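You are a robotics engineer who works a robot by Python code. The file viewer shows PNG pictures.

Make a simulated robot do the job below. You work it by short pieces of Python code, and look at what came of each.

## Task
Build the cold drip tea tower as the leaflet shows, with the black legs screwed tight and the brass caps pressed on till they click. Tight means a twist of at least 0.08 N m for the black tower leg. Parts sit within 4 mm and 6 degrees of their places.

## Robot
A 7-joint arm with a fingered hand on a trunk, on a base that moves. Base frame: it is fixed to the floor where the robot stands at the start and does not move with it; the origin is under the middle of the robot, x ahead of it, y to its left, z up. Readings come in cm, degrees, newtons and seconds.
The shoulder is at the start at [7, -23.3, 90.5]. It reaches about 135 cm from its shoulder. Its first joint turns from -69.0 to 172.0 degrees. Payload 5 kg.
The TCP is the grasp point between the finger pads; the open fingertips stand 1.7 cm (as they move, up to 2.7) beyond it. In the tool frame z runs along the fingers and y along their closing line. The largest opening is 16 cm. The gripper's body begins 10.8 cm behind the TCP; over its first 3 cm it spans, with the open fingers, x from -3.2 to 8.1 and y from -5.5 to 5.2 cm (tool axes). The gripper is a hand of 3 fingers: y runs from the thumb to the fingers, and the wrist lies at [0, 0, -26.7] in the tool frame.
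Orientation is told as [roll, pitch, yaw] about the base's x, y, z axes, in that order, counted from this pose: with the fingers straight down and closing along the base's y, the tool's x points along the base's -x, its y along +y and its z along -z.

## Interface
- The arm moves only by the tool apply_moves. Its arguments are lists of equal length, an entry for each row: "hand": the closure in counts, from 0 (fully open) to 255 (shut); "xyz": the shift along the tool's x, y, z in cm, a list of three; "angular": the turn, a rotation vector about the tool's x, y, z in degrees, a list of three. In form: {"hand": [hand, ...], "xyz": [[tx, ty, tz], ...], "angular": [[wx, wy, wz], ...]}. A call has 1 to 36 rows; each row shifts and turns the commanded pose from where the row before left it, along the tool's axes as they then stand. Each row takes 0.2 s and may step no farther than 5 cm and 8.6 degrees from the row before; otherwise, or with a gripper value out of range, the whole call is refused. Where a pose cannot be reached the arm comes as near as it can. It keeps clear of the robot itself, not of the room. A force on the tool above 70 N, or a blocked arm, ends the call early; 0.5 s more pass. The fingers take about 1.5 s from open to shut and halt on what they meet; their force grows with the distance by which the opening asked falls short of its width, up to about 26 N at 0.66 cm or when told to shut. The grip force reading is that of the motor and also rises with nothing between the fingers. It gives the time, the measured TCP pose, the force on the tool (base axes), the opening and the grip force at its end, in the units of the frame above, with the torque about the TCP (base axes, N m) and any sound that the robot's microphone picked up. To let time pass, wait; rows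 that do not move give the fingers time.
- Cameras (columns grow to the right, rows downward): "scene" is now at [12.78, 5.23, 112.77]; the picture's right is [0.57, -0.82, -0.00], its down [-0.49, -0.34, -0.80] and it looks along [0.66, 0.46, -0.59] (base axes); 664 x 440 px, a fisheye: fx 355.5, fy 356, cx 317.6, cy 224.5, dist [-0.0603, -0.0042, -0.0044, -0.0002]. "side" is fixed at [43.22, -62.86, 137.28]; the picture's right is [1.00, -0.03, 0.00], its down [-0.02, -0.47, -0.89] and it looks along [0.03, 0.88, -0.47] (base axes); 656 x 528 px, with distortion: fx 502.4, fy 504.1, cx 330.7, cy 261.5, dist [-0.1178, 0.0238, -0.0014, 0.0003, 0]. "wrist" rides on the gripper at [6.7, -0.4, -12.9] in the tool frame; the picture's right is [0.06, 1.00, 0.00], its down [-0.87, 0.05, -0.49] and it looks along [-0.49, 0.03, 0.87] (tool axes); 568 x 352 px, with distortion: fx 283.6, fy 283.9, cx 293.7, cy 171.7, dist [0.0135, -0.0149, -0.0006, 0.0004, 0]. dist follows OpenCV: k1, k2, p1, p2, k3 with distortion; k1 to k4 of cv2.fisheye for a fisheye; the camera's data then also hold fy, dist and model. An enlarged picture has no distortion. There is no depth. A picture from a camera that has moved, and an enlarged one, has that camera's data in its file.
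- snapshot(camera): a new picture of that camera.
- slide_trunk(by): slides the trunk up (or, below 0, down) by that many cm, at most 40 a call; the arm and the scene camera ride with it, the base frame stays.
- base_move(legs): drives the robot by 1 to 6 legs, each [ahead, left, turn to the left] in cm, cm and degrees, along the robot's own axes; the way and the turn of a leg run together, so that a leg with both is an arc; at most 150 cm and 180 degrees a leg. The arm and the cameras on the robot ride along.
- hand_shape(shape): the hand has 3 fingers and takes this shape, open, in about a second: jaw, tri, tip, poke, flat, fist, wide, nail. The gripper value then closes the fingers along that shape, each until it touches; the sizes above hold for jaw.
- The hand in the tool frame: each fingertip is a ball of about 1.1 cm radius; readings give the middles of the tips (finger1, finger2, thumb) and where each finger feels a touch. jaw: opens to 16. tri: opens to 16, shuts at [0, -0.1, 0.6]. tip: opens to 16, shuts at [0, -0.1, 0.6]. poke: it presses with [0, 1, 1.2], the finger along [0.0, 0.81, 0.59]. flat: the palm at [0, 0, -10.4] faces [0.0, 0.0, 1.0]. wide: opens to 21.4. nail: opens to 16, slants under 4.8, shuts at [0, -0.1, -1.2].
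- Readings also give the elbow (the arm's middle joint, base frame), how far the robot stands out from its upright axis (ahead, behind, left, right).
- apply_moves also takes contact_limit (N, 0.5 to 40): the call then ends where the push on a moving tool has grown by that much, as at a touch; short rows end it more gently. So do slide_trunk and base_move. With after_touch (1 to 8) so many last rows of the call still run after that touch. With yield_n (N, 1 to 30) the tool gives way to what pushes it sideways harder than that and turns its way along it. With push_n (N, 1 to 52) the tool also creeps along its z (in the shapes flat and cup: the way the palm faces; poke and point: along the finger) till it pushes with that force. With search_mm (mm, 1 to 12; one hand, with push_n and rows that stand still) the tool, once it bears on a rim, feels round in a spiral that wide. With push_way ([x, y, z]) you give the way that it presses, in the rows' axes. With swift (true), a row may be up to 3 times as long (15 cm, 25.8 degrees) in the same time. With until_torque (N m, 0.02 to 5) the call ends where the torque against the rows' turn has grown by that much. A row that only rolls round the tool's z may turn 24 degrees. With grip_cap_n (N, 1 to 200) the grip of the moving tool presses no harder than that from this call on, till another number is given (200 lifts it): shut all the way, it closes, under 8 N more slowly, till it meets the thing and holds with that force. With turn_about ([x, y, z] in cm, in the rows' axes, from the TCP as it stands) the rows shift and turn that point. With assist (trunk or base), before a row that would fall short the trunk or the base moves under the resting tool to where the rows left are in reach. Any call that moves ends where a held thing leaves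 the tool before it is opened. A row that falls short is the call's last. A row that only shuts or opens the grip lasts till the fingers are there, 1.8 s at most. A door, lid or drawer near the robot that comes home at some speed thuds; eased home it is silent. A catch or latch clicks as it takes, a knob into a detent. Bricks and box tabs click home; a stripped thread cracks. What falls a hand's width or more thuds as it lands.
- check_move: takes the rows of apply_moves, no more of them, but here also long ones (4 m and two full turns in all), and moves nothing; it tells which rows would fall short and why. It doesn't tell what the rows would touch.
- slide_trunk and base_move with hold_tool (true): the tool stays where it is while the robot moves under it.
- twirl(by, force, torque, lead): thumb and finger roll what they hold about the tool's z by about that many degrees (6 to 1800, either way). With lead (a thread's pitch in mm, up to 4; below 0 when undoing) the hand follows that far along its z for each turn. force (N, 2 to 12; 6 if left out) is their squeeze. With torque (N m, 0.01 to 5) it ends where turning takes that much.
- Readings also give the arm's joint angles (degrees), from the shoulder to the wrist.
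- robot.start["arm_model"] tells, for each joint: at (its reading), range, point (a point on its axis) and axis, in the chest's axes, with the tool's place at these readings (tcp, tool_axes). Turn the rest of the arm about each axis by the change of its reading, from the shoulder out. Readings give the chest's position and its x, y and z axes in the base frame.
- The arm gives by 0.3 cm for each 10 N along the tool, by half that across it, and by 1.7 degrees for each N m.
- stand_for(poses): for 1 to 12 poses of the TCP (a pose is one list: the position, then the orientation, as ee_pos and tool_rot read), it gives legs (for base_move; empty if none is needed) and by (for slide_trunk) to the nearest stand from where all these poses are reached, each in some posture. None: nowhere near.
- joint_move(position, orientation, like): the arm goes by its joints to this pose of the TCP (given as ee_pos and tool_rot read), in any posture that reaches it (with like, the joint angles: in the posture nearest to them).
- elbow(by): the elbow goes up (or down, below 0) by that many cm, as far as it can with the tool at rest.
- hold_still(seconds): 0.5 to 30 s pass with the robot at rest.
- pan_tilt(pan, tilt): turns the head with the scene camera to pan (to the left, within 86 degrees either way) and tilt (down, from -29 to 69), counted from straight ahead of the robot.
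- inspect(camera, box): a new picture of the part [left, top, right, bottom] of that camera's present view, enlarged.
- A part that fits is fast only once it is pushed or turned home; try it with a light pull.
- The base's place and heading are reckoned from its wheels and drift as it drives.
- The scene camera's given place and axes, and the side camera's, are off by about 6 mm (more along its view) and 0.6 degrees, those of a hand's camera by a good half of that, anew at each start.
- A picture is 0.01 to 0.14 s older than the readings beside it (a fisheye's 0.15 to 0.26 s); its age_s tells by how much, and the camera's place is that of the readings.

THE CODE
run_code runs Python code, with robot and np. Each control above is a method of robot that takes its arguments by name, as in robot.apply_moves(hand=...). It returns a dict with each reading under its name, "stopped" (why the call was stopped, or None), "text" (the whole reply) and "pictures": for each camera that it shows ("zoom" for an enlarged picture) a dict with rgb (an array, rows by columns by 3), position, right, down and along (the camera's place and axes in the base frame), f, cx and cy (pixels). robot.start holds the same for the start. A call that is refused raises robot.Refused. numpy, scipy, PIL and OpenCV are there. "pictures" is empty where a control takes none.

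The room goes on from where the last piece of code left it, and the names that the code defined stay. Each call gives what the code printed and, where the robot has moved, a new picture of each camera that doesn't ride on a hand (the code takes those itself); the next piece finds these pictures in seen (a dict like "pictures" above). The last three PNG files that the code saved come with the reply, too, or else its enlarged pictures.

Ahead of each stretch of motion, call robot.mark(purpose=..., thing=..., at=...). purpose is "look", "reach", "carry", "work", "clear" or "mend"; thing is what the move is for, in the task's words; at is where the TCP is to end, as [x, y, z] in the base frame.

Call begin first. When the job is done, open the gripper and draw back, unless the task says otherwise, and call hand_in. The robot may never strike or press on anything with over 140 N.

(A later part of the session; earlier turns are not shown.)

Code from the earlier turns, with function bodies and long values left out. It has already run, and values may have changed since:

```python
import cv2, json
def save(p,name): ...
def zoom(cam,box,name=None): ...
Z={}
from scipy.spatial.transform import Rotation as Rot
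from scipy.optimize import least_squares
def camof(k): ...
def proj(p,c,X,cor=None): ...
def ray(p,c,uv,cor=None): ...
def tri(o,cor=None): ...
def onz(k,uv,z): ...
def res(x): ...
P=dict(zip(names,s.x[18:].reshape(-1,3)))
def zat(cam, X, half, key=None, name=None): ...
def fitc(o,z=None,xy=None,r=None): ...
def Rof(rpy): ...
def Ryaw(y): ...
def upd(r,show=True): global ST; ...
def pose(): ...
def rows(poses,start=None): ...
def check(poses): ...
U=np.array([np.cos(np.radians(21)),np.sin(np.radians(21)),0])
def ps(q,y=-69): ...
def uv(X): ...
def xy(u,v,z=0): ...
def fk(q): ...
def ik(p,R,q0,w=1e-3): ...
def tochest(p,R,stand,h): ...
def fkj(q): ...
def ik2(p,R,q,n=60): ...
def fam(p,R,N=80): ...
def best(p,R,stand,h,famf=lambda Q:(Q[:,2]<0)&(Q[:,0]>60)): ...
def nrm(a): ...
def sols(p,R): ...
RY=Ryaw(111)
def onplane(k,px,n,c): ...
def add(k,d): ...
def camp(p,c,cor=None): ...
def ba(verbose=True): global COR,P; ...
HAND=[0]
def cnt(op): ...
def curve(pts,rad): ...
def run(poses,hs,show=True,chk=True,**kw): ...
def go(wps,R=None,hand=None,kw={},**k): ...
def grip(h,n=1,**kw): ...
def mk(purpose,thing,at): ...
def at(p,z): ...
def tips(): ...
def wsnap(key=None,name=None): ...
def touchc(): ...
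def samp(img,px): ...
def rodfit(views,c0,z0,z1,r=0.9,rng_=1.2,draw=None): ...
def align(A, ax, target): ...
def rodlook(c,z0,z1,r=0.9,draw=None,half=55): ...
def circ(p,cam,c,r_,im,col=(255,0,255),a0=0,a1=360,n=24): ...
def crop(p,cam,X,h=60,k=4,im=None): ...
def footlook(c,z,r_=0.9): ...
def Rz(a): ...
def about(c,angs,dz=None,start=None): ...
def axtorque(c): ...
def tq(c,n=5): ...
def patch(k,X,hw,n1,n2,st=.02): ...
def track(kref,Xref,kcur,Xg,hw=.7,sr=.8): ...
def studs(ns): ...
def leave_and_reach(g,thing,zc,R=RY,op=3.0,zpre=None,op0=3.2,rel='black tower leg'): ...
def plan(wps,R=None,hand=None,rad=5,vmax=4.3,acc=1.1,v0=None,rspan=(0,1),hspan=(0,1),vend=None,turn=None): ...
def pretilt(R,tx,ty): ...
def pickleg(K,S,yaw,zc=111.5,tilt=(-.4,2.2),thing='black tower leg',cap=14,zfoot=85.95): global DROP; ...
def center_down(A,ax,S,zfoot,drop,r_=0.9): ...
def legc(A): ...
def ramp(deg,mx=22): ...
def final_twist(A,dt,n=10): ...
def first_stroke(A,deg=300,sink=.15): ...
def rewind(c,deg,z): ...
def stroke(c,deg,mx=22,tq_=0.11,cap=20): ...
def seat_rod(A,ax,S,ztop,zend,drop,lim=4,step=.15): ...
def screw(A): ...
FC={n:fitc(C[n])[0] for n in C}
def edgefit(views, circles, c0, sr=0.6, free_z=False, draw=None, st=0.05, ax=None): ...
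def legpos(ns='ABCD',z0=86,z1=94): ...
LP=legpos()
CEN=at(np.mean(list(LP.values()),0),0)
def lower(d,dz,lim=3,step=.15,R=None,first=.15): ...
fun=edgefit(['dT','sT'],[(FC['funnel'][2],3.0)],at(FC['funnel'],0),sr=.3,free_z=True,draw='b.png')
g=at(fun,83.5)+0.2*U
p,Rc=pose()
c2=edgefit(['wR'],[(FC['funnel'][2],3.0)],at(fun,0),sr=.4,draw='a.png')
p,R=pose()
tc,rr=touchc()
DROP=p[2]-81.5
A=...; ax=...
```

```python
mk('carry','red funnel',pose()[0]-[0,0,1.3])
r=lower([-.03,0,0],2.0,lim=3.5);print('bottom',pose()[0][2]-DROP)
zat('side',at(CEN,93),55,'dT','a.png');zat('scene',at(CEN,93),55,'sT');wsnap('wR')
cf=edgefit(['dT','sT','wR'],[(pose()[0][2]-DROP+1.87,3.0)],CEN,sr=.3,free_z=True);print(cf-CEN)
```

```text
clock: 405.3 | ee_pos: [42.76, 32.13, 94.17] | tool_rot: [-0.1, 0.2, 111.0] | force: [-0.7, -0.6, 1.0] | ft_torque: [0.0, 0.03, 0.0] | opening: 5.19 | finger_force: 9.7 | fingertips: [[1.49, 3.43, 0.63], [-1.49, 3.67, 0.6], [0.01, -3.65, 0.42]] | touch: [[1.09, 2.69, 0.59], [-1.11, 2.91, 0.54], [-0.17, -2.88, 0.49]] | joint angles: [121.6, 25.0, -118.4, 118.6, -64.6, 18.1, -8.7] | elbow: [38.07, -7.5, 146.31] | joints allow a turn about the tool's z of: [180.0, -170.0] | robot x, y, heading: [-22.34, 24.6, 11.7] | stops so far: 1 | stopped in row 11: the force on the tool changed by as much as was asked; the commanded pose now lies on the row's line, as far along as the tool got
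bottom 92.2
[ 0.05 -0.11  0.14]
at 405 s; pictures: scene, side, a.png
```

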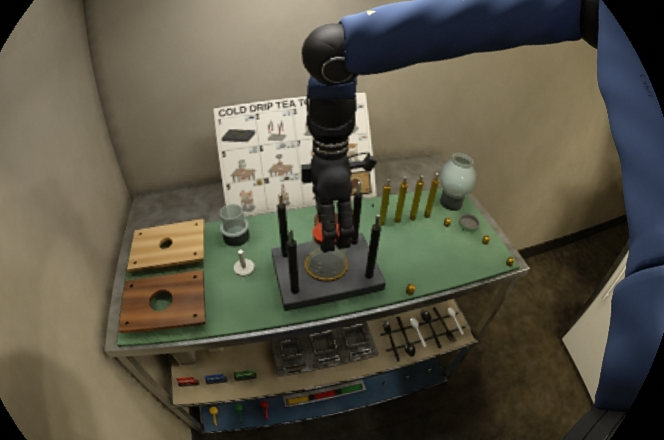

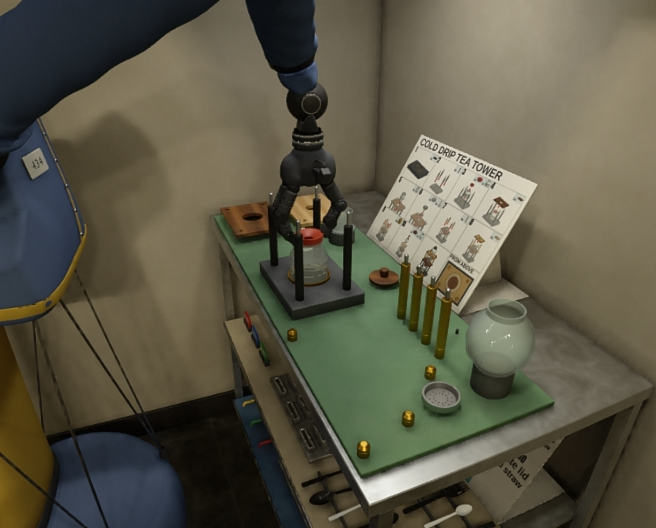

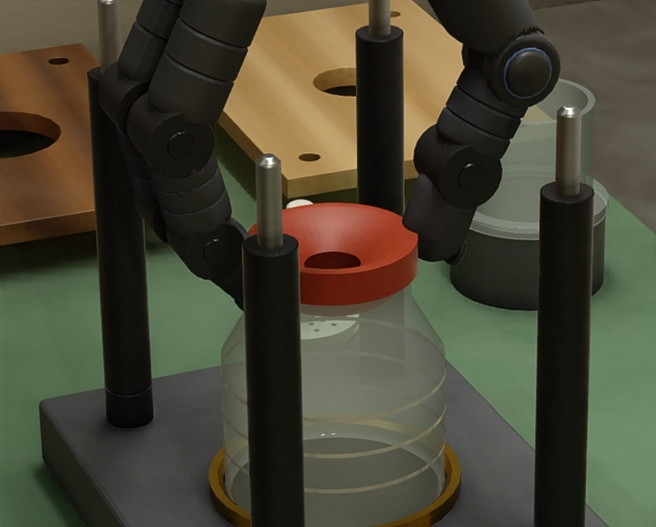

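```python
DB=np.mean([P['d'+n] for n in 'ABCD'],0);LB=np.mean([P['l'+n] for n in 'ABCD'],0);print(DB,LB)
g=at(DB,84.25)
p,Rc=pose();mk('clear','red funnel',at(p,106))
run([(p,Rc)]*2,[cnt(7.6)]*2,show=False)
mk('reach','dark wooden board',g)
r=go([at(p,106.5),at(g,106.5),at(g,88.5)],RY,cnt(15.5),rad=[3.5,10],hspan=(.25,.7))
wsnap('wR','a.png');zat('side',at(CEN,93),55,'dT','b.png');zat('scene',at(DB,86),55,'sT','c.png');print(tips(),[uv(t-DB) for t in tips()])
print({n:proj(Z['wR'],'wrist',P[n]) for n in('dA','dB','dC','dD','lA','lD')})
```

```text
[26.62 65.83 84.25] [43.04 72.2  84.26]
clock: 411.2 | ee_pos: [26.41, 65.62, 88.71] | tool_rot: [-0.1, -0.1, 111.0] | force: [-0.4, 0.0, 0.1] | ft_torque: [0.03, 0.04, -0.01] | opening: 15.61 | finger_force: 0.1 | fingertips: [[1.55, 8.84, 0.68], [-1.51, 8.8, 0.65], [0.12, -8.92, 0.52]] | joint angles: [115.2, -10.7, -110.0, 100.7, -61.2, 19.5, 13.0] | elbow: [35.42, 27.24, 142.5] | joints allow a turn about the tool's z of: [160.0, -140.0] | robot x, y, heading: [-22.34, 24.6, 11.7] | stops so far: 1
[[18.71 61.01 88.01]
 [17.65 63.88 88.05]
 [34.78 68.71 88.21]] [array([-9.11, -1.67,  3.76]), array([-9.07,  1.39,  3.79]), array([ 8.65, -0.24,  3.95])]
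{'dA': array([352.5 , 231.78]), 'dB': array([216.85, 225.84]), 'dC': array([191.87, -30.37]), 'dD': array([404.28, -15.39]), 'lA': array([120.66, 221.66]), 'lD': array([ 43.05, -38.44])}
at 411 s; pictures: scene, side, a.png, b.png, c.png
```

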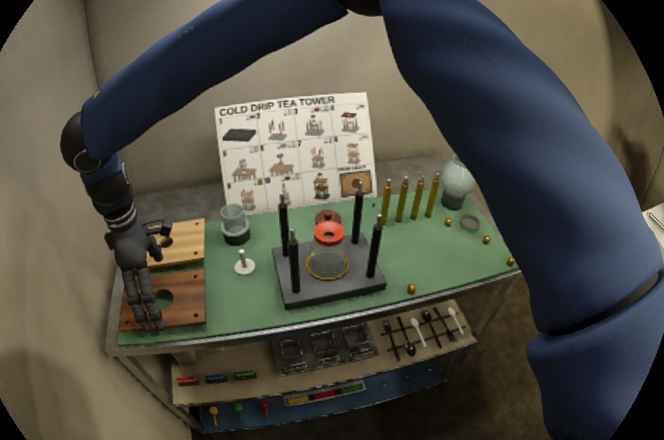

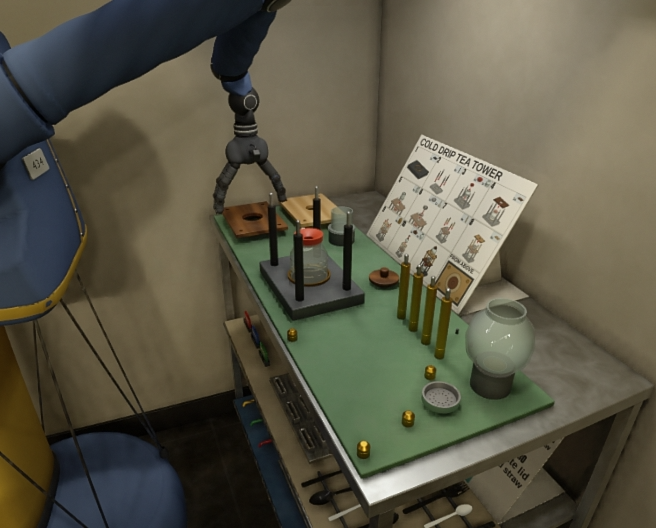

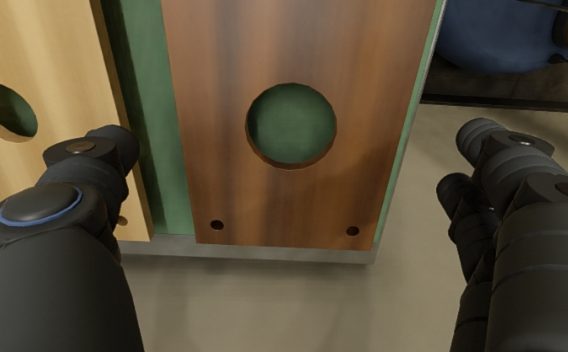

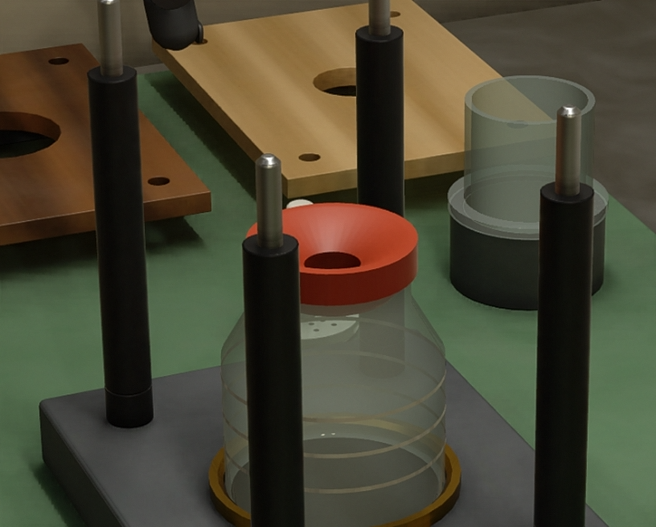

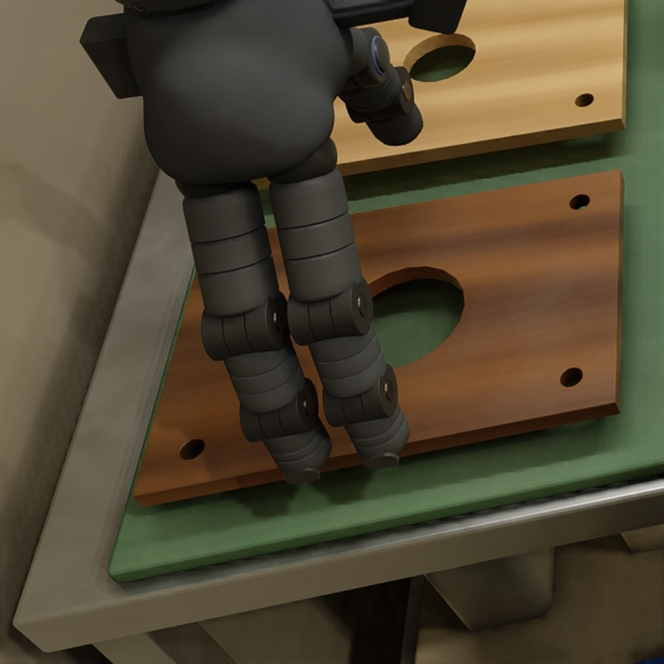

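```python
zat('scene',at(CEN,93),55,'sT');print('funnel',edgefit(['dT','sT'],[(94.1,3.0)],CEN,sr=.2,free_z=True,draw='b.png')-CEN)
g=at(DB,84.25)
mk('reach','dark wooden board',g)
r=go([at(g,87),g],RY,rad=1,vmax=1.6,kw=dict(contact_limit=6))
if not r['stopped']:
    r=grip(255,2,grip_cap_n=20);print([uv(t-DB) for t in tips()])
zat('side',at(DB,86),55,'dT','a.png')
```

```text
funnel [ 0.1  -0.12  0.11]
clock: 413.5 | ee_pos: [26.65, 65.83, 84.15] | tool_rot: [0.1, 0.1, 110.9] | force: [-0.5, -0.1, -0.5] | ft_torque: [0.03, 0.0, 0.0] | opening: 15.61 | finger_force: 0.0 | fingertips: [[1.55, 8.84, 0.68], [-1.51, 8.8, 0.65], [0.12, -8.92, 0.52]] | joint angles: [111.8, -11.8, -112.3, 99.7, -60.1, 16.5, 12.5] | elbow: [36.04, 28.05, 139.2] | joints allow a turn about the tool's z of: [160.0, -130.0] | robot x, y, heading: [-22.33, 24.6, 11.7] | stops so far: 1
clock: 415.2 | ee_pos: [26.65, 65.82, 84.1] | tool_rot: [0.1, 0.1, 110.9] | force: [-0.5, -0.4, 0.3] | mean force: [-0.01, 0.06, 0.09] | ft_torque: [0.0, -0.04, 0.01] | opening: 13.47 | finger_force: 19.8 | fingertips: [[1.5, 7.58, 0.7], [-1.5, 7.54, 0.72], [-0.02, -7.99, 0.54]] | touch: [[1.46, 6.95, 0.68], [-1.47, 6.87, 0.7], [0.04, -7.16, 0.34]] | joint angles: [111.8, -11.8, -112.3, 99.7, -60.1, 16.5, 12.5] | elbow: [36.33, 27.99, 139.17] | joints allow a turn about the tool's z of: [160.0, -130.0] | robot x, y, heading: [-22.33, 24.6, 11.7] | stops so far: 1
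[array([-7.56, -1.51, -0.84]), array([-7.51,  1.49, -0.86]), array([ 8.02, -0.01, -0.71])]
at 415 s; pictures: scene, side, b.png, a.png
```

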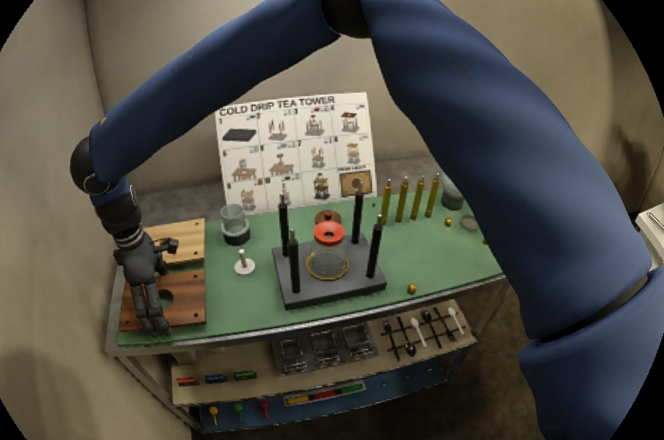

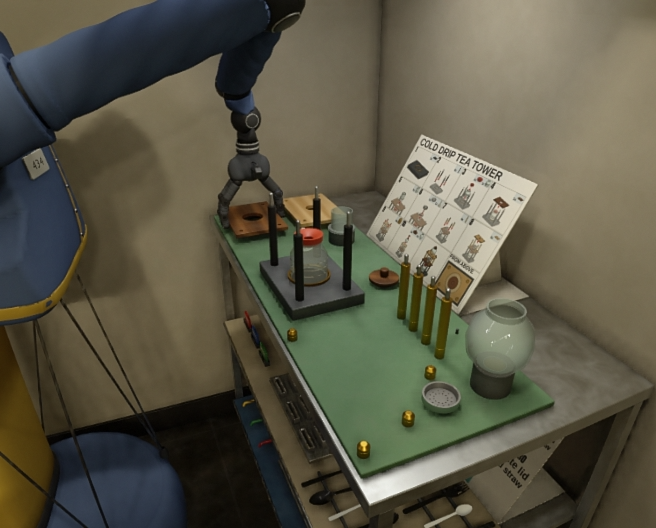

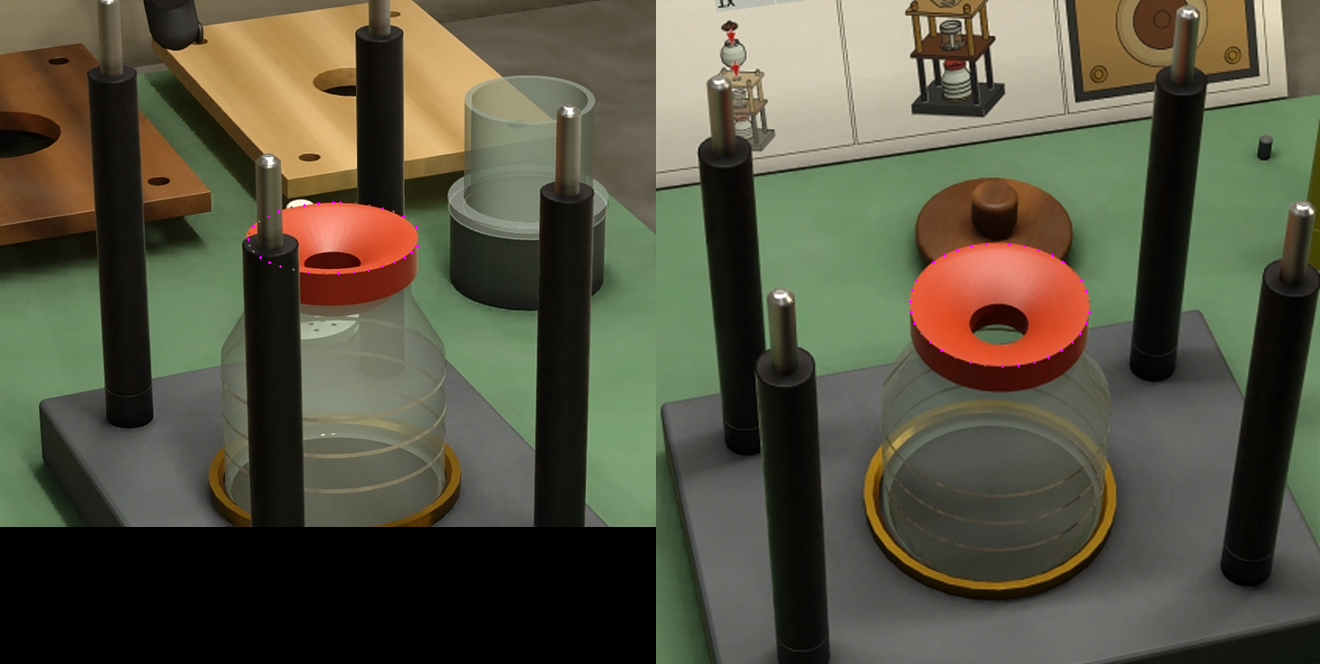

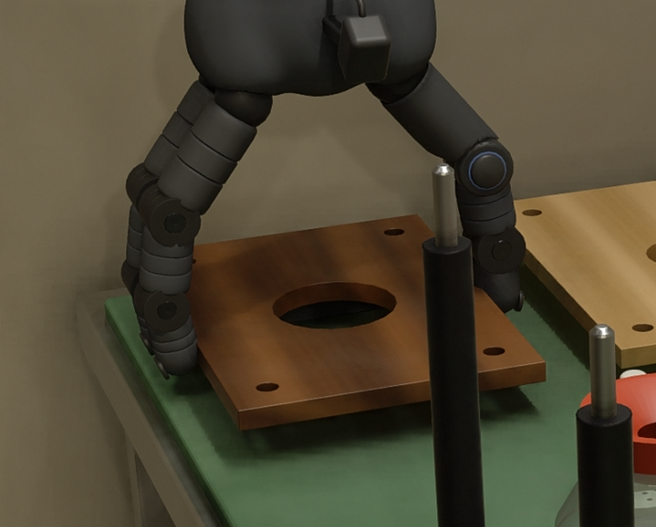

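```python
def pinpos(z0,z1,ns='ABCD',r_=.4,base=None):
    out={}
    for n in ns:
        c=(base or P)['s'+n];zat('side',at(c,z0),55,'dR');zat('scene',at(c,z0),55,'sR');A,ax=rodfit(['dR','sR'],c,z0,z1,r=r_,rng_=.4);out[n]=A+ax*(z1-z0)/2;print(n,out[n],(out[n]-c)[:2])
    return out
def rectfit(pts):
    L={'A':(-5.2,8),'B':(5.2,8),'C':(5.2,-8),'D':(-5.2,-8)};a=np.array([L[n] for n in pts]);b_=np.array([pts[n][:2] for n in pts])
    a0,b0=a-a.mean(0),b_-b_.mean(0);th=np.arctan2((a0[:,0]*b0[:,1]-a0[:,1]*b0[:,0]).sum(),(a0*b0).sum());R2=Rz(np.degrees(th))[:2,:2];c=b_.mean(0)-R2@a.mean(0)
    return np.r_[c,0],np.degrees(th),np.abs(a@R2.T+c-b_).max()
def corners(c,yaw,z): return {n:at(c,z)+Rz(yaw)@[a,b_,0] for n,(a,b_) in {'A':(-5.2,8),'B':(5.2,8),'C':(5.2,-8),'D':(-5.2,-8)}.items()}
pins=pinpos(98.7,100.4);print(rectfit(pins),rectfit(LP))
p,R=pose();off=R.T@(DB-p);print(off)
cp,yp,_=rectfit(pins)
Q=Rz(yp-21.0)@R;tg=at(cp,102.6)-Q@off
mk('carry','dark wooden board',tg)
r=go([at(p,106),at(tg,106),tg],Q,rad=[9,3],vmax=3.3,acc=.7)
zat('side',at(CEN,102),62,'dT','a.png');zat('scene',at(CEN,102),62,'sT','b.png');wsnap('wR','c.png')
```

```text
A [34.68 37.69 99.54] [0.08 0.03]
B [44.24 41.6  99.55] [0.01 0.01]
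C [50.33 26.79 99.55] [ 0.03 -0.  ]
D [40.65 22.84 99.55] [-0. -0.]
(array([42.47, 32.23,  0.  ]), np.float64(22.149549942806214), np.float64(0.03428649086412605)) (array([42.45, 32.22,  0.  ]), np.float64(22.249252578844647), np.float64(0.012432172454687418))
[-0.02  0.03 -0.15]
clock: 420.5 | ee_pos: [42.64, 32.23, 102.39] | tool_rot: [0.2, 0.0, 112.1] | force: [-0.9, -0.2, -1.3] | ft_torque: [-0.03, 0.01, 0.0] | opening: 13.43 | finger_force: 20.6 | fingertips: [[1.5, 7.58, 0.7], [-1.5, 7.54, 0.72], [0.0, -7.96, 0.58]] | touch: [[1.6, 6.93, 0.67], [-1.46, 6.85, 0.75], [-0.01, -7.06, 0.33]] | joint angles: [127.5, 25.5, -115.8, 117.2, -67.4, 25.9, -11.0] | elbow: [35.43, -8.57, 151.29] | joints allow a turn about the tool's z of: [180.0, -160.0] | robot x, y, heading: [-22.33, 24.6, 11.7] | stops so far: 1
at 421 s; pictures: scene, side, a.png, b.png, c.png
```

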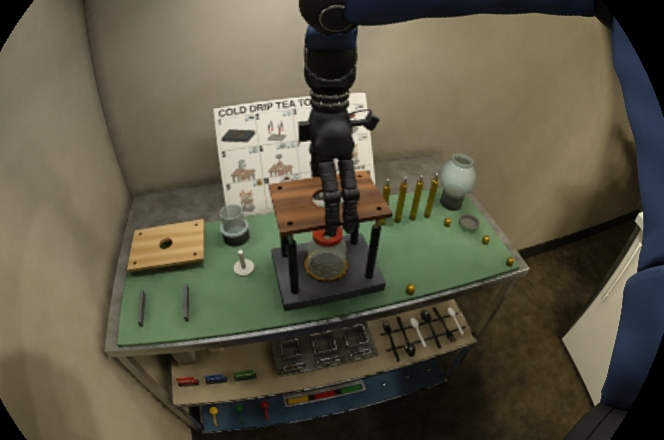

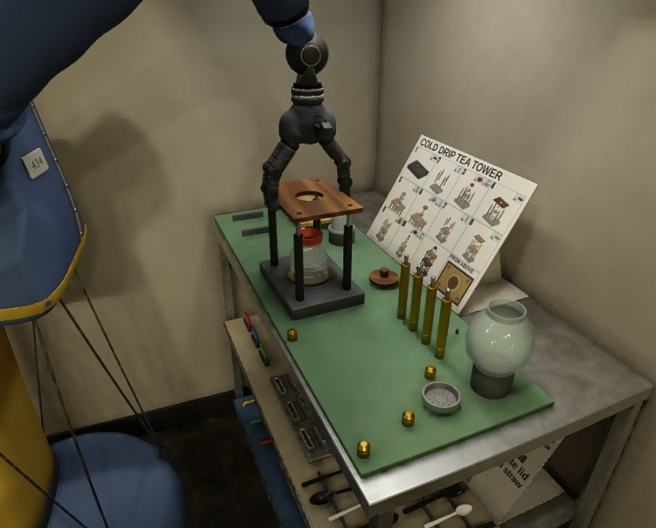

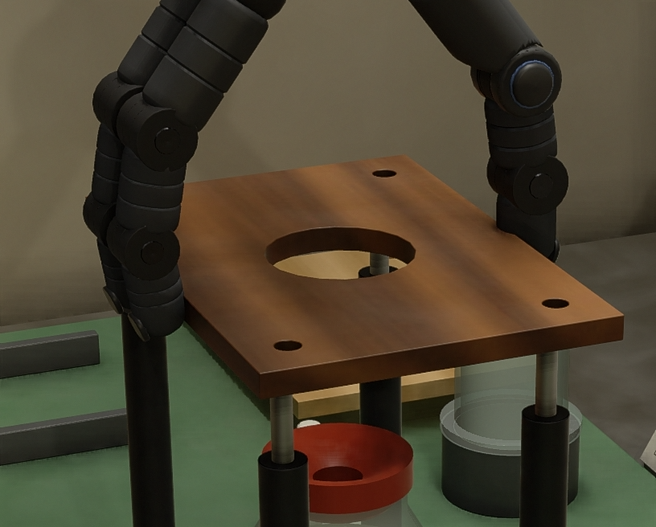

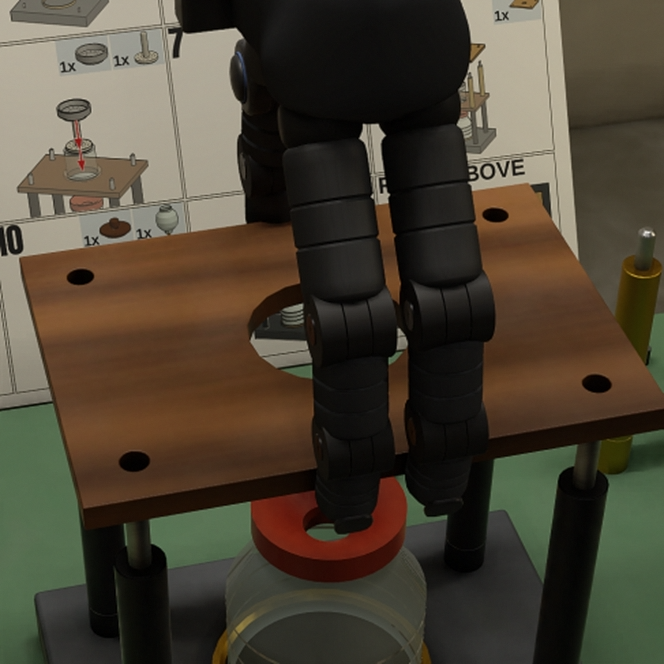

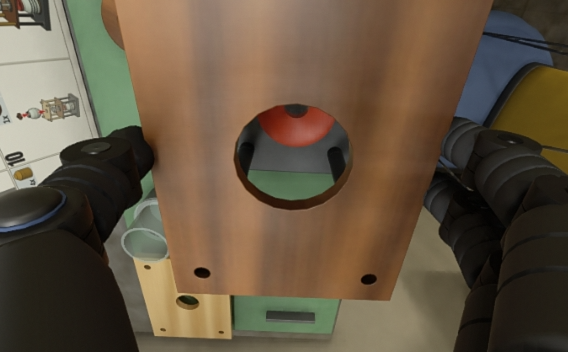

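```python
def blob(k,px,h=20):
    im=Z[k]['rgb'].astype(float)[...,0];x,y=int(px[0]),int(px[1]);a=im[y-h:y+h+1,x-h:x+h+1];th=(np.percentile(a,5)+np.percentile(a,70))/2
    n,lab,st,cen=cv2.connectedComponentsWithStats((a<th).astype(np.uint8));j=lab[h,h]
    if j==0: j=1+np.argmin(np.linalg.norm(cen[1:]-h,axis=1))
    return cen[j]+[x-h,y-h]
LOC={'A':(-5.2,8,0),'B':(5.2,8,0),'C':(5.2,-8,0),'D':(-5.2,-8,0)}
def boardfit(o,c0,yaw0):
    def f(x):
        R=Rot.from_euler('xyz',x[3:],degrees=True).as_matrix()
        return np.concatenate([proj(Z[k],camof(k),x[:3]+R@LOC[n])-px for k in o for n,px in o[k].items()])
    s=least_squares(f,np.r_[c0,0,0,yaw0]);print('board',s.x,'res',s.fun.round(1));return s.x[:3],Rot.from_euler('xyz',s.x[3:],degrees=True).as_matrix()
o={'dT':{'B':(384,173),'C':(555,303),'D':(288,345)},'sT':{'A':(134,461),'B':(80,277),'C':(496,215),'D':(596,383)}}
o={k:{n:blob(k,px) for n,px in o[k].items()} for k in o};print(o)
bc,bR=boardfit(o,at(cp,102.6),yp);print(bc-cp)
for n in 'AB': print(n,onz('wR',blob('wR',{'A':(369,279),'B':(202,273)}[n],10),(bc+bR@LOC[n])[2])-(bc+bR@LOC[n]))
```

```text
{'dT': {'B': array([384.04, 173.16]), 'C': array([555.12, 303.04]), 'D': array([287.33, 345.34])}, 'sT': {'A': array([133.96, 461.29]), 'B': array([ 80. , 276.6]), 'C': array([494.94, 214.65]), 'D': array([596.36, 383.37])}}
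board [ 42.73  32.26 102.57   0.08   0.1   22.3 ] res [ 0.6 -0.5 -0.1 -0.8  0.7 -0.6  0.3  0.1  0.1  0.5  0.1  1.1  0.   0.7]
[  0.26   0.03 102.57]
A [-0.03 -0.18  0.  ]
B [-0.05 -0.19  0.  ]
at 421 s; pictures: none, as the robot has not moved
```

```python
def lower2(d,dzs,lim=4,R=None):
    p,Rc=pose();R=Rc if R is None else R;q=p+at(d,0)
    poses=[(q-[0,0,z],R) for z in dzs]
    return run(poses,[HAND[0]]*len(poses),contact_limit=lim)
p,R=pose();z0=p[2]
mk('carry','dark wooden board',p+at(cp-bc,-3.5))
r=lower2(at(cp-bc,0),[.1,.25,.4,.55,.7,.85,1.0,1.2,1.5,1.9,2.3,2.7,3.0,3.2,3.35,3.5,3.65,3.8,3.95],lim=5,R=Rz(-.08)@R);print('sank',z0-pose()[0][2])
zat('side',at(CEN,99),62,'dT','a.png');zat('scene',at(CEN,99),62,'sT','b.png')
```

```text
clock: 424.7 | ee_pos: [42.32, 32.16, 99.08] | tool_rot: [0.1, 0.0, 112.1] | force: [0.3, 0.2, -1.4] | ft_torque: [0.02, -0.04, -0.02] | opening: 13.4 | finger_force: 19.5 | fingertips: [[1.5, 7.58, 0.7], [-1.5, 7.54, 0.72], [0.03, -8.06, 0.48]] | touch: [[1.58, 6.91, 0.54], [-1.46, 6.84, 0.67], [0.05, -7.11, 0.28]] | joint angles: [124.8, 25.5, -116.2, 118.3, -66.5, 22.6, -10.0] | elbow: [36.69, -8.22, 149.07] | joints allow a turn about the tool's z of: [180.0, -170.0] | robot x, y, heading: [-22.33, 24.6, 11.7] | stops so far: 1 | stopped in row 18: the force on the tool changed by as much as was asked; the commanded pose now lies on the row's line, as far along as the tool got
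sank 3.3100000000000023
at 425 s; pictures: scene, side, a.png, b.png
```

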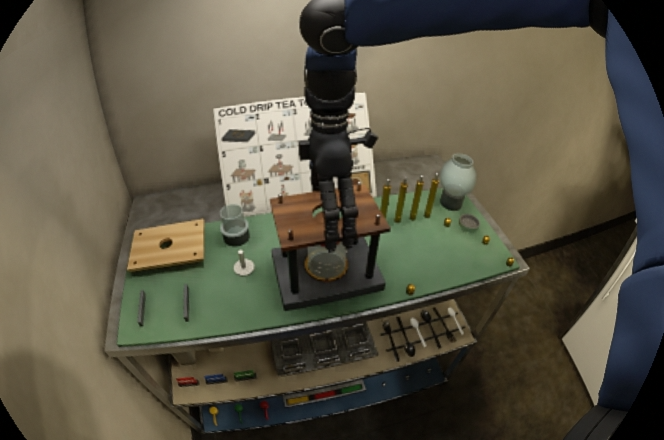

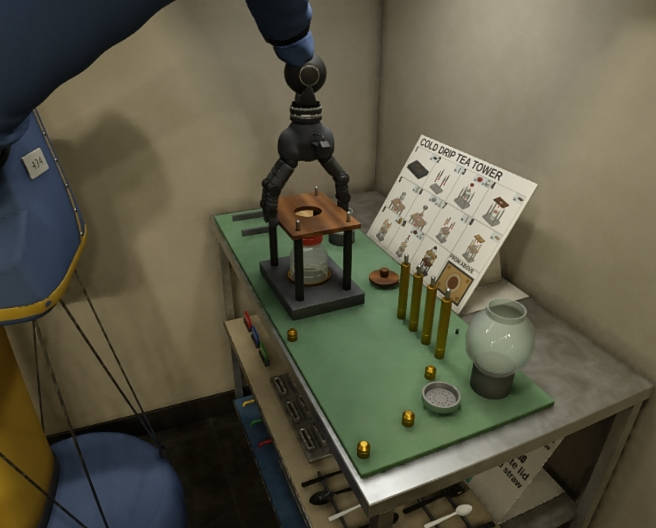

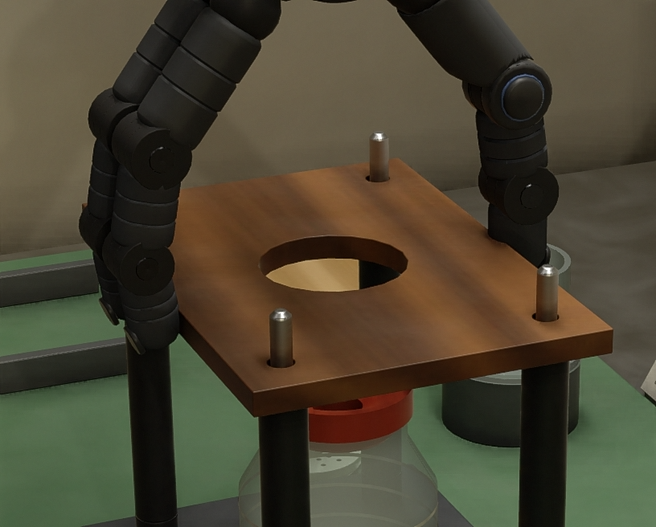

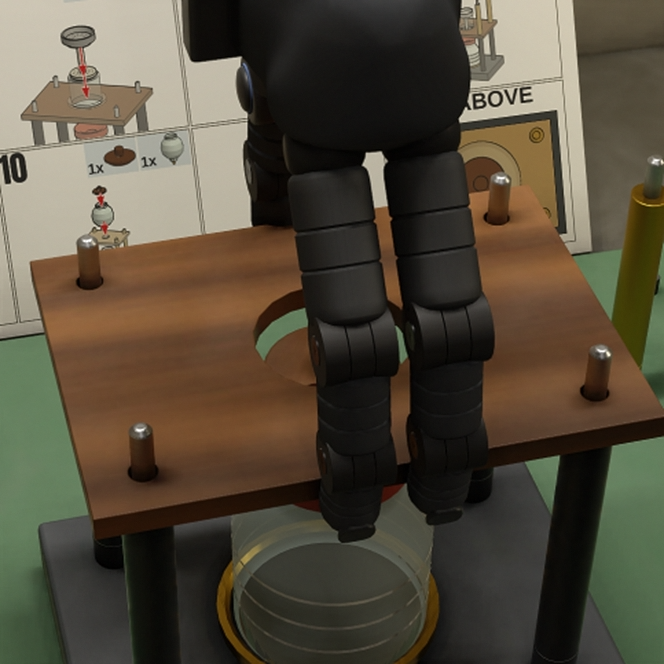

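```python
gl=edgefit(['w20','s20','d5'],[(89.82,2.81),(85.17,3.51)],at(FC['flange'],0),sr=.3);print(gl)
g=at(gl,88.85)+0.2*U
p,Rc=pose();mk('clear','dark wooden board',at(p,106))
run([(p,Rc)]*2,[cnt(15.6)]*2,show=False)
mk('reach','tea glass',g)
r=go([at(p,106.5),at(g,106.5),g],RY,cnt(7.6),rad=[3,5],hspan=(.15,.55))
wsnap('wR');c2=edgefit(['wR'],[(89.82,2.81)],gl,sr=.4,draw='a.png');print(c2,tips())
zat('side',at(CEN,99),62,'dT','b.png');zat('scene',at(CEN,99),62,'sT')
```

```text
[50.64 55.78  0.  ]
clock: 429.6 | ee_pos: [50.85, 55.85, 88.87] | tool_rot: [0.2, 0.0, 111.1] | force: [0.6, 0.1, -0.1] | ft_torque: [0.03, 0.0, -0.01] | opening: 7.56 | finger_force: 0.0 | fingertips: [[1.35, 4.76, 0.59], [-1.53, 4.83, 0.54], [0.03, -4.98, 0.51]] | joint angles: [112.8, 0.8, -118.8, 86.8, -62.8, 24.1, -13.3] | elbow: [40.4, 16.5, 140.72] | joints allow a turn about the tool's z of: [190.0, -170.0] | robot x, y, heading: [-22.34, 24.6, 11.7] | stops so far: 1
[50.68 55.77  0.  ] [[46.89 52.88 88.3 ]
 [45.79 55.54 88.35]
 [55.51 57.61 88.34]]
at 430 s; pictures: scene, side, a.png, b.png
```

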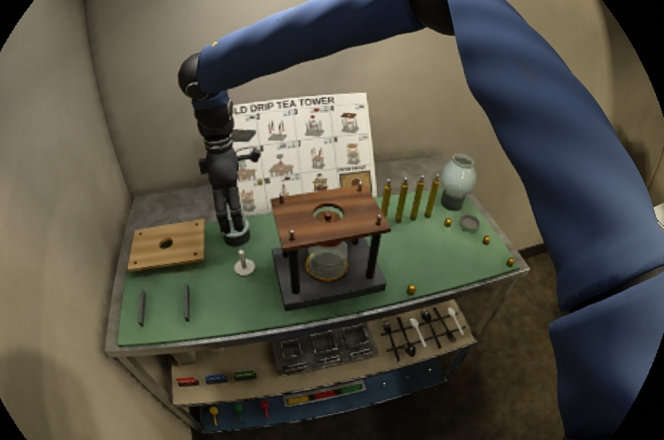

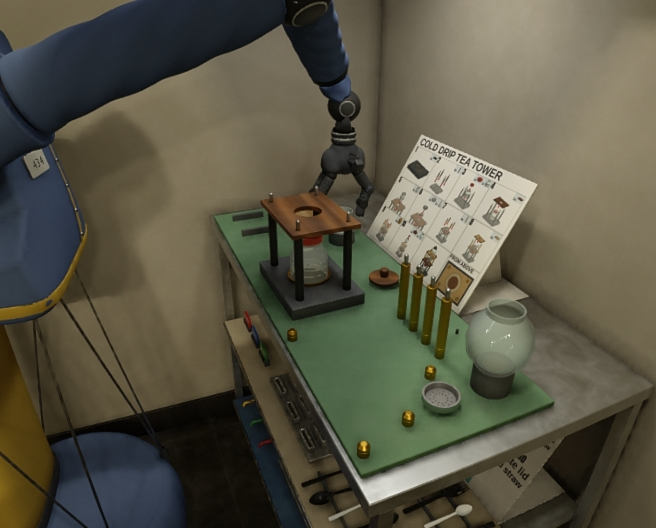

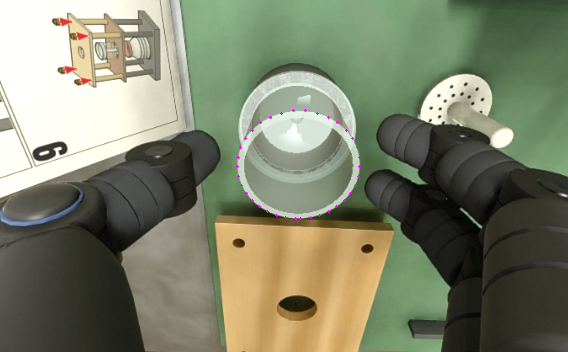

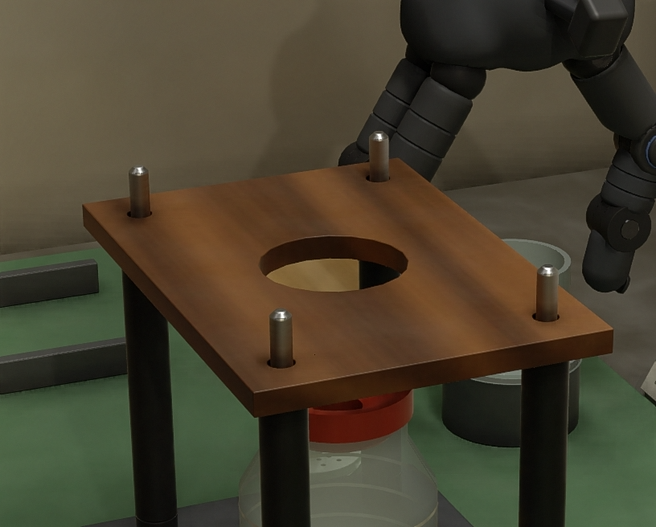

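```python
hole=edgefit(['dT','sT'],[(99.2,2.9)],CEN,sr=.3,free_z=True,draw='b.png');print('hole',hole,hole-CEN)
r=grip(255,2,grip_cap_n=11)
p,R=pose();tc,rr=touchc();DROP=p[2]-85.17;print(tc,rr)
off=R.T@(at(c2,p[2])-p);print(off)
if 2.55<rr<3.1:
    tg=at(hole,103.2+DROP)-RY@np.r_[(tc+off[:2])/2,0]
    mk('carry','tea glass',tg)
    r=go([at(p,111),at(tg,111),tg],RY,rad=[7,4],vmax=3.5,acc=.7)
    zf=pose()[0][2]-DROP
    zat('side',at(CEN,103),55,'dT');zat('scene',at(CEN,103),55,'sT');wsnap('wR')
    cf=edgefit(['dT','sT','wR'],[(zf,3.51),(zf+4.65,2.81)],CEN,sr=.5,free_z=True,draw='a.png');print(cf-at(hole,0))
```

```text
hole [42.43 32.23  0.02] [-0.01  0.01  0.02]
clock: 431.6 | ee_pos: [50.87, 55.88, 88.86] | tool_rot: [0.1, 0.0, 111.1] | force: [-0.9, 0.0, -1.1] | mean force: [0.26, -0.09, 0.24] | ft_torque: [0.02, 0.0, 0.02] | opening: 4.84 | finger_force: 11.0 | fingertips: [[1.54, 3.52, 0.56], [-1.49, 3.42, 0.68], [-0.08, -3.49, 0.4]] | touch: [[1.08, 2.71, 0.64], [-1.03, 2.71, 0.57], [0.13, -2.63, 0.51]] | joint angles: [112.7, 0.8, -118.8, 86.7, -62.8, 24.1, -13.3] | elbow: [40.4, 16.5, 140.72] | joints allow a turn about the tool's z of: [190.0, -170.0] | robot x, y, heading: [-22.33, 24.6, 11.7] | stops so far: 1
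[0.03 0.14] 2.7751705963639886
[0.03 0.21 0.  ]
clock: 435.7 | ee_pos: [42.41, 32.42, 106.91] | tool_rot: [0.2, 0.0, 110.6] | force: [0.4, 0.3, -0.5] | ft_torque: [-0.04, -0.02, -0.03] | opening: 4.84 | finger_force: 10.9 | fingertips: [[1.54, 3.52, 0.56], [-1.49, 3.42, 0.68], [-0.08, -3.49, 0.4]] | touch: [[1.11, 2.79, 0.59], [-1.0, 2.7, 0.58], [0.09, -2.61, 0.47]] | joint angles: [129.5, 25.9, -113.1, 116.1, -70.3, 29.4, -10.7] | elbow: [33.83, -9.21, 152.83] | joints allow a turn about the tool's z of: [180.0, -160.0] | robot x, y, heading: [-22.34, 24.6, 11.7] | stops so far: 1
[-0.19 -0.04 -0.06]
at 436 s; pictures: scene, side, b.png, a.png
```

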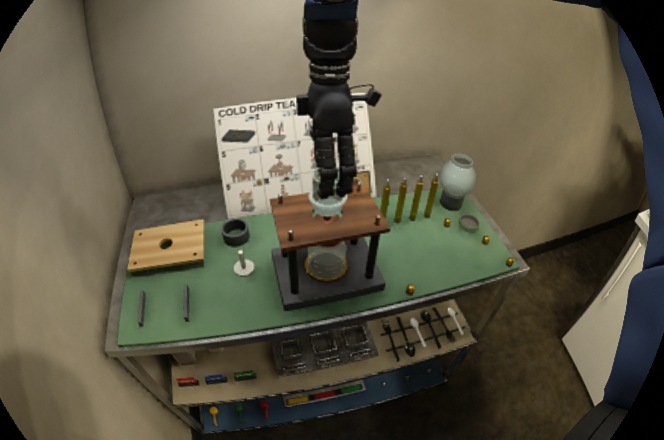

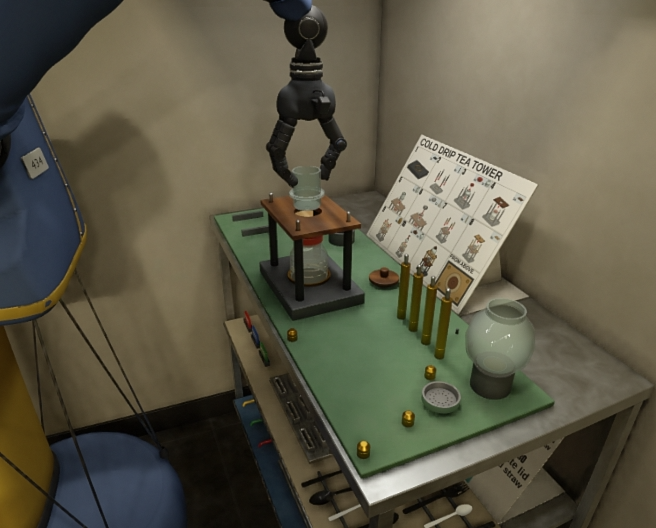

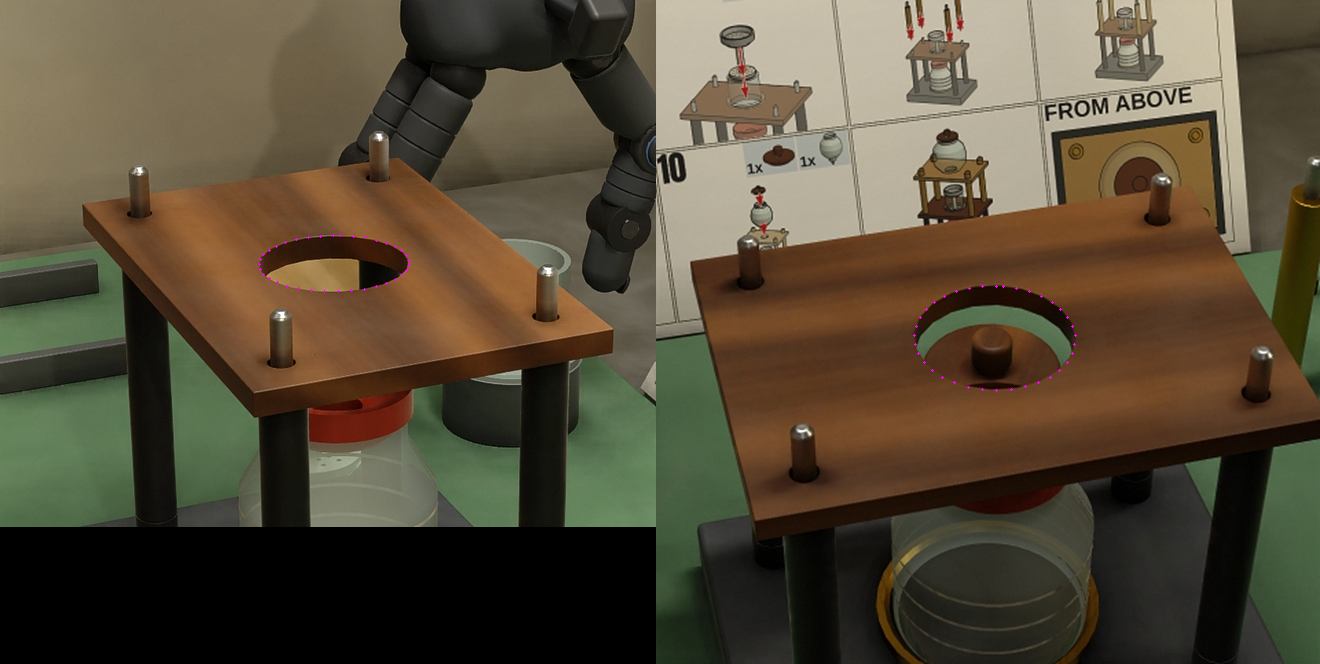

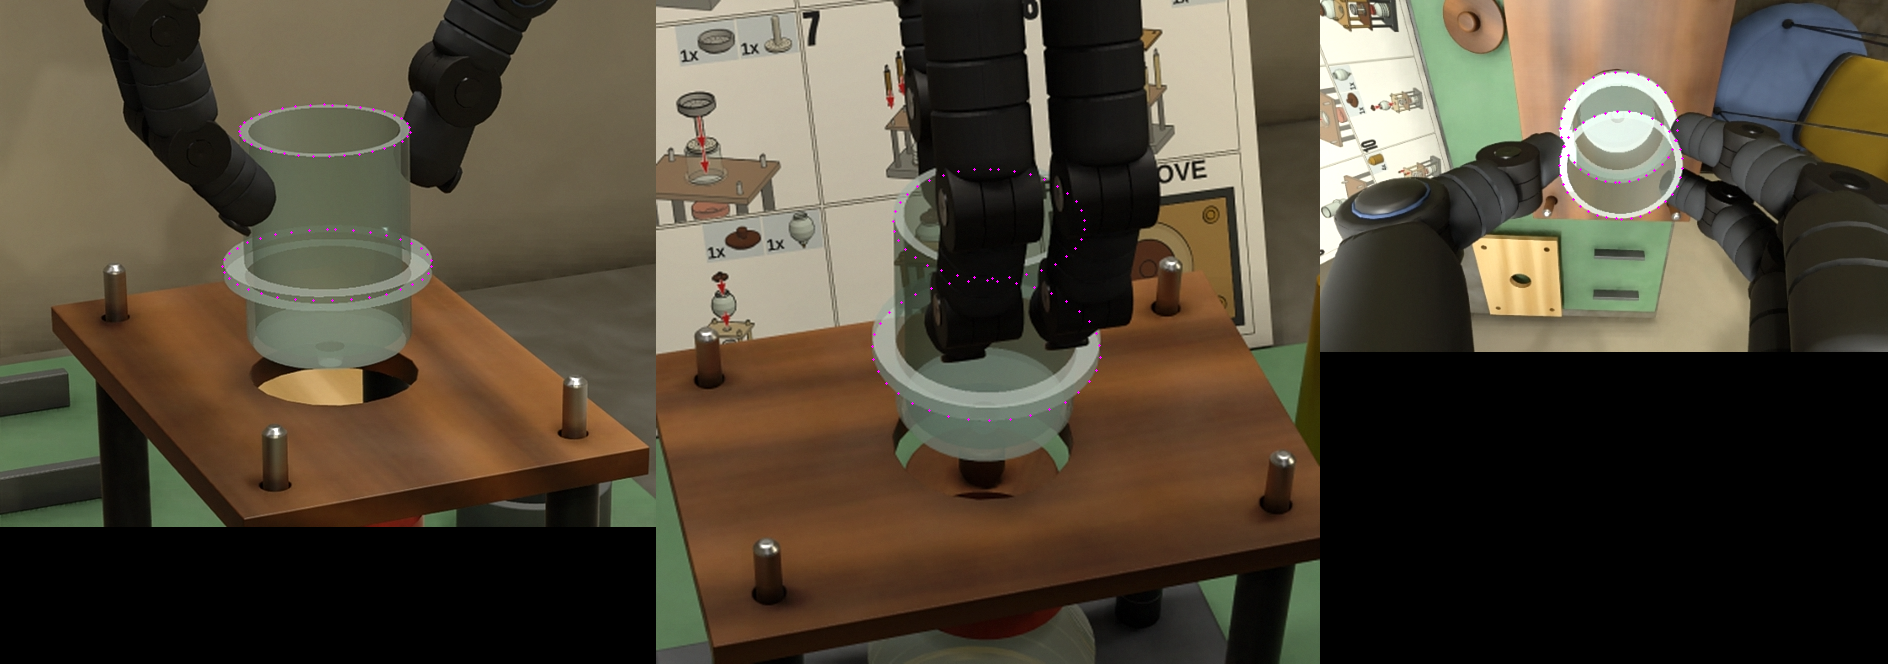

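```python
A,ax=rodfit(['dT','sT'],hole,100.7,107.5,r=2.8,rng_=.6,draw='a.png');print(A-hole,np.degrees(ax[:2]))
```

```text
[ -0.15  -0.02 100.68] [-0.38 -0.04]
at 436 s; pictures: a.png
```

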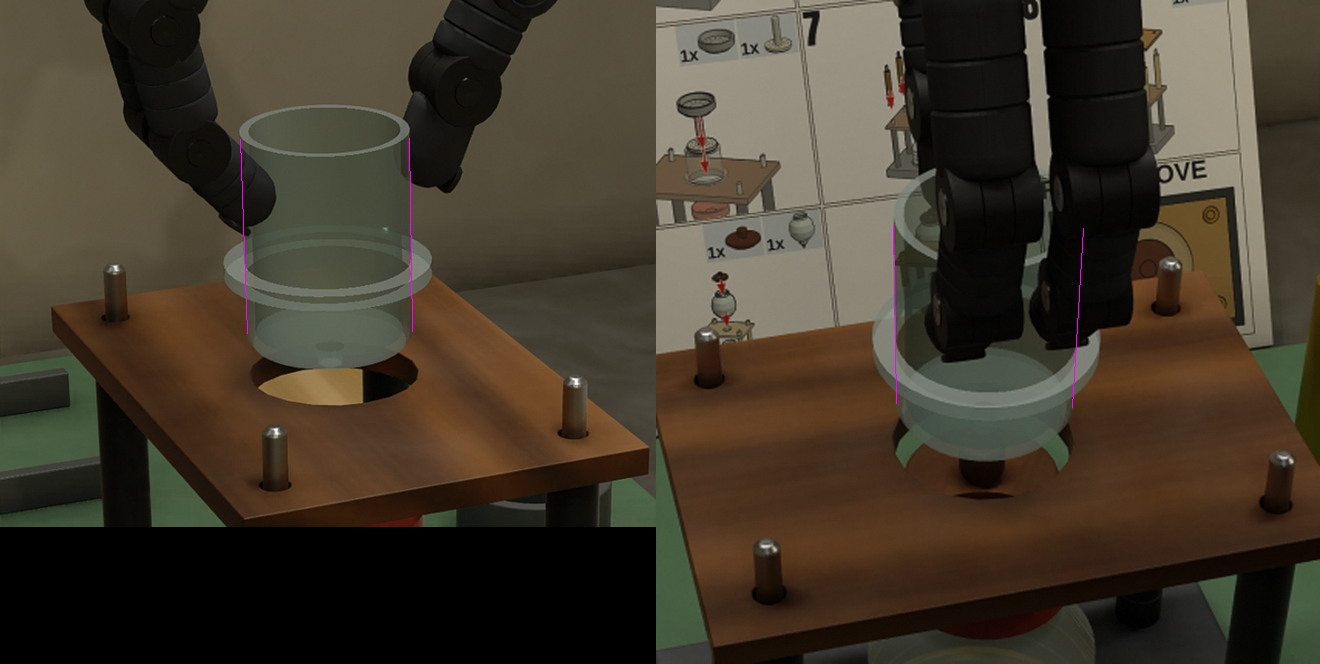

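```python
p,R=pose();z0=p[2]
mk('carry','tea glass',p+at(hole-A,-3.6))
r=lower2(at(hole-A,0),[.2,.5,.75,.95,1.1,1.25,1.4,1.6,1.9,2.3,2.7,3.0,3.2,3.35,3.5,3.65,3.8,3.95,4.1],lim=4);print('sank',z0-pose()[0][2])
zat('side',at(CEN,101),55,'dT','a.png');zat('scene',at(CEN,101),55,'sT','b.png')
```

```text
clock: 440.0 | ee_pos: [42.63, 32.36, 103.28] | tool_rot: [0.2, -0.1, 110.6] | force: [-1.9, -0.2, 2.2] | ft_torque: [0.02, -0.02, 0.0] | opening: 4.85 | finger_force: 10.5 | fingertips: [[1.54, 3.52, 0.56], [-1.49, 3.42, 0.68], [0.07, -3.58, 0.47]] | touch: [[1.18, 2.8, 0.62], [-1.05, 2.73, 0.56], [0.08, -2.63, 0.44]] | joint angles: [127.2, 25.8, -114.5, 117.0, -68.6, 26.2, -9.8] | elbow: [35.11, -9.01, 150.78] | joints allow a turn about the tool's z of: [180.0, -170.0] | robot x, y, heading: [-22.34, 24.6, 11.7] | stops so far: 1 | stopped in row 19: the force on the tool changed by as much as was asked; the commanded pose now lies on the row's line, as far along as the tool got
sank 3.6299999999999955
at 440 s; pictures: scene, side, a.png, b.png
```

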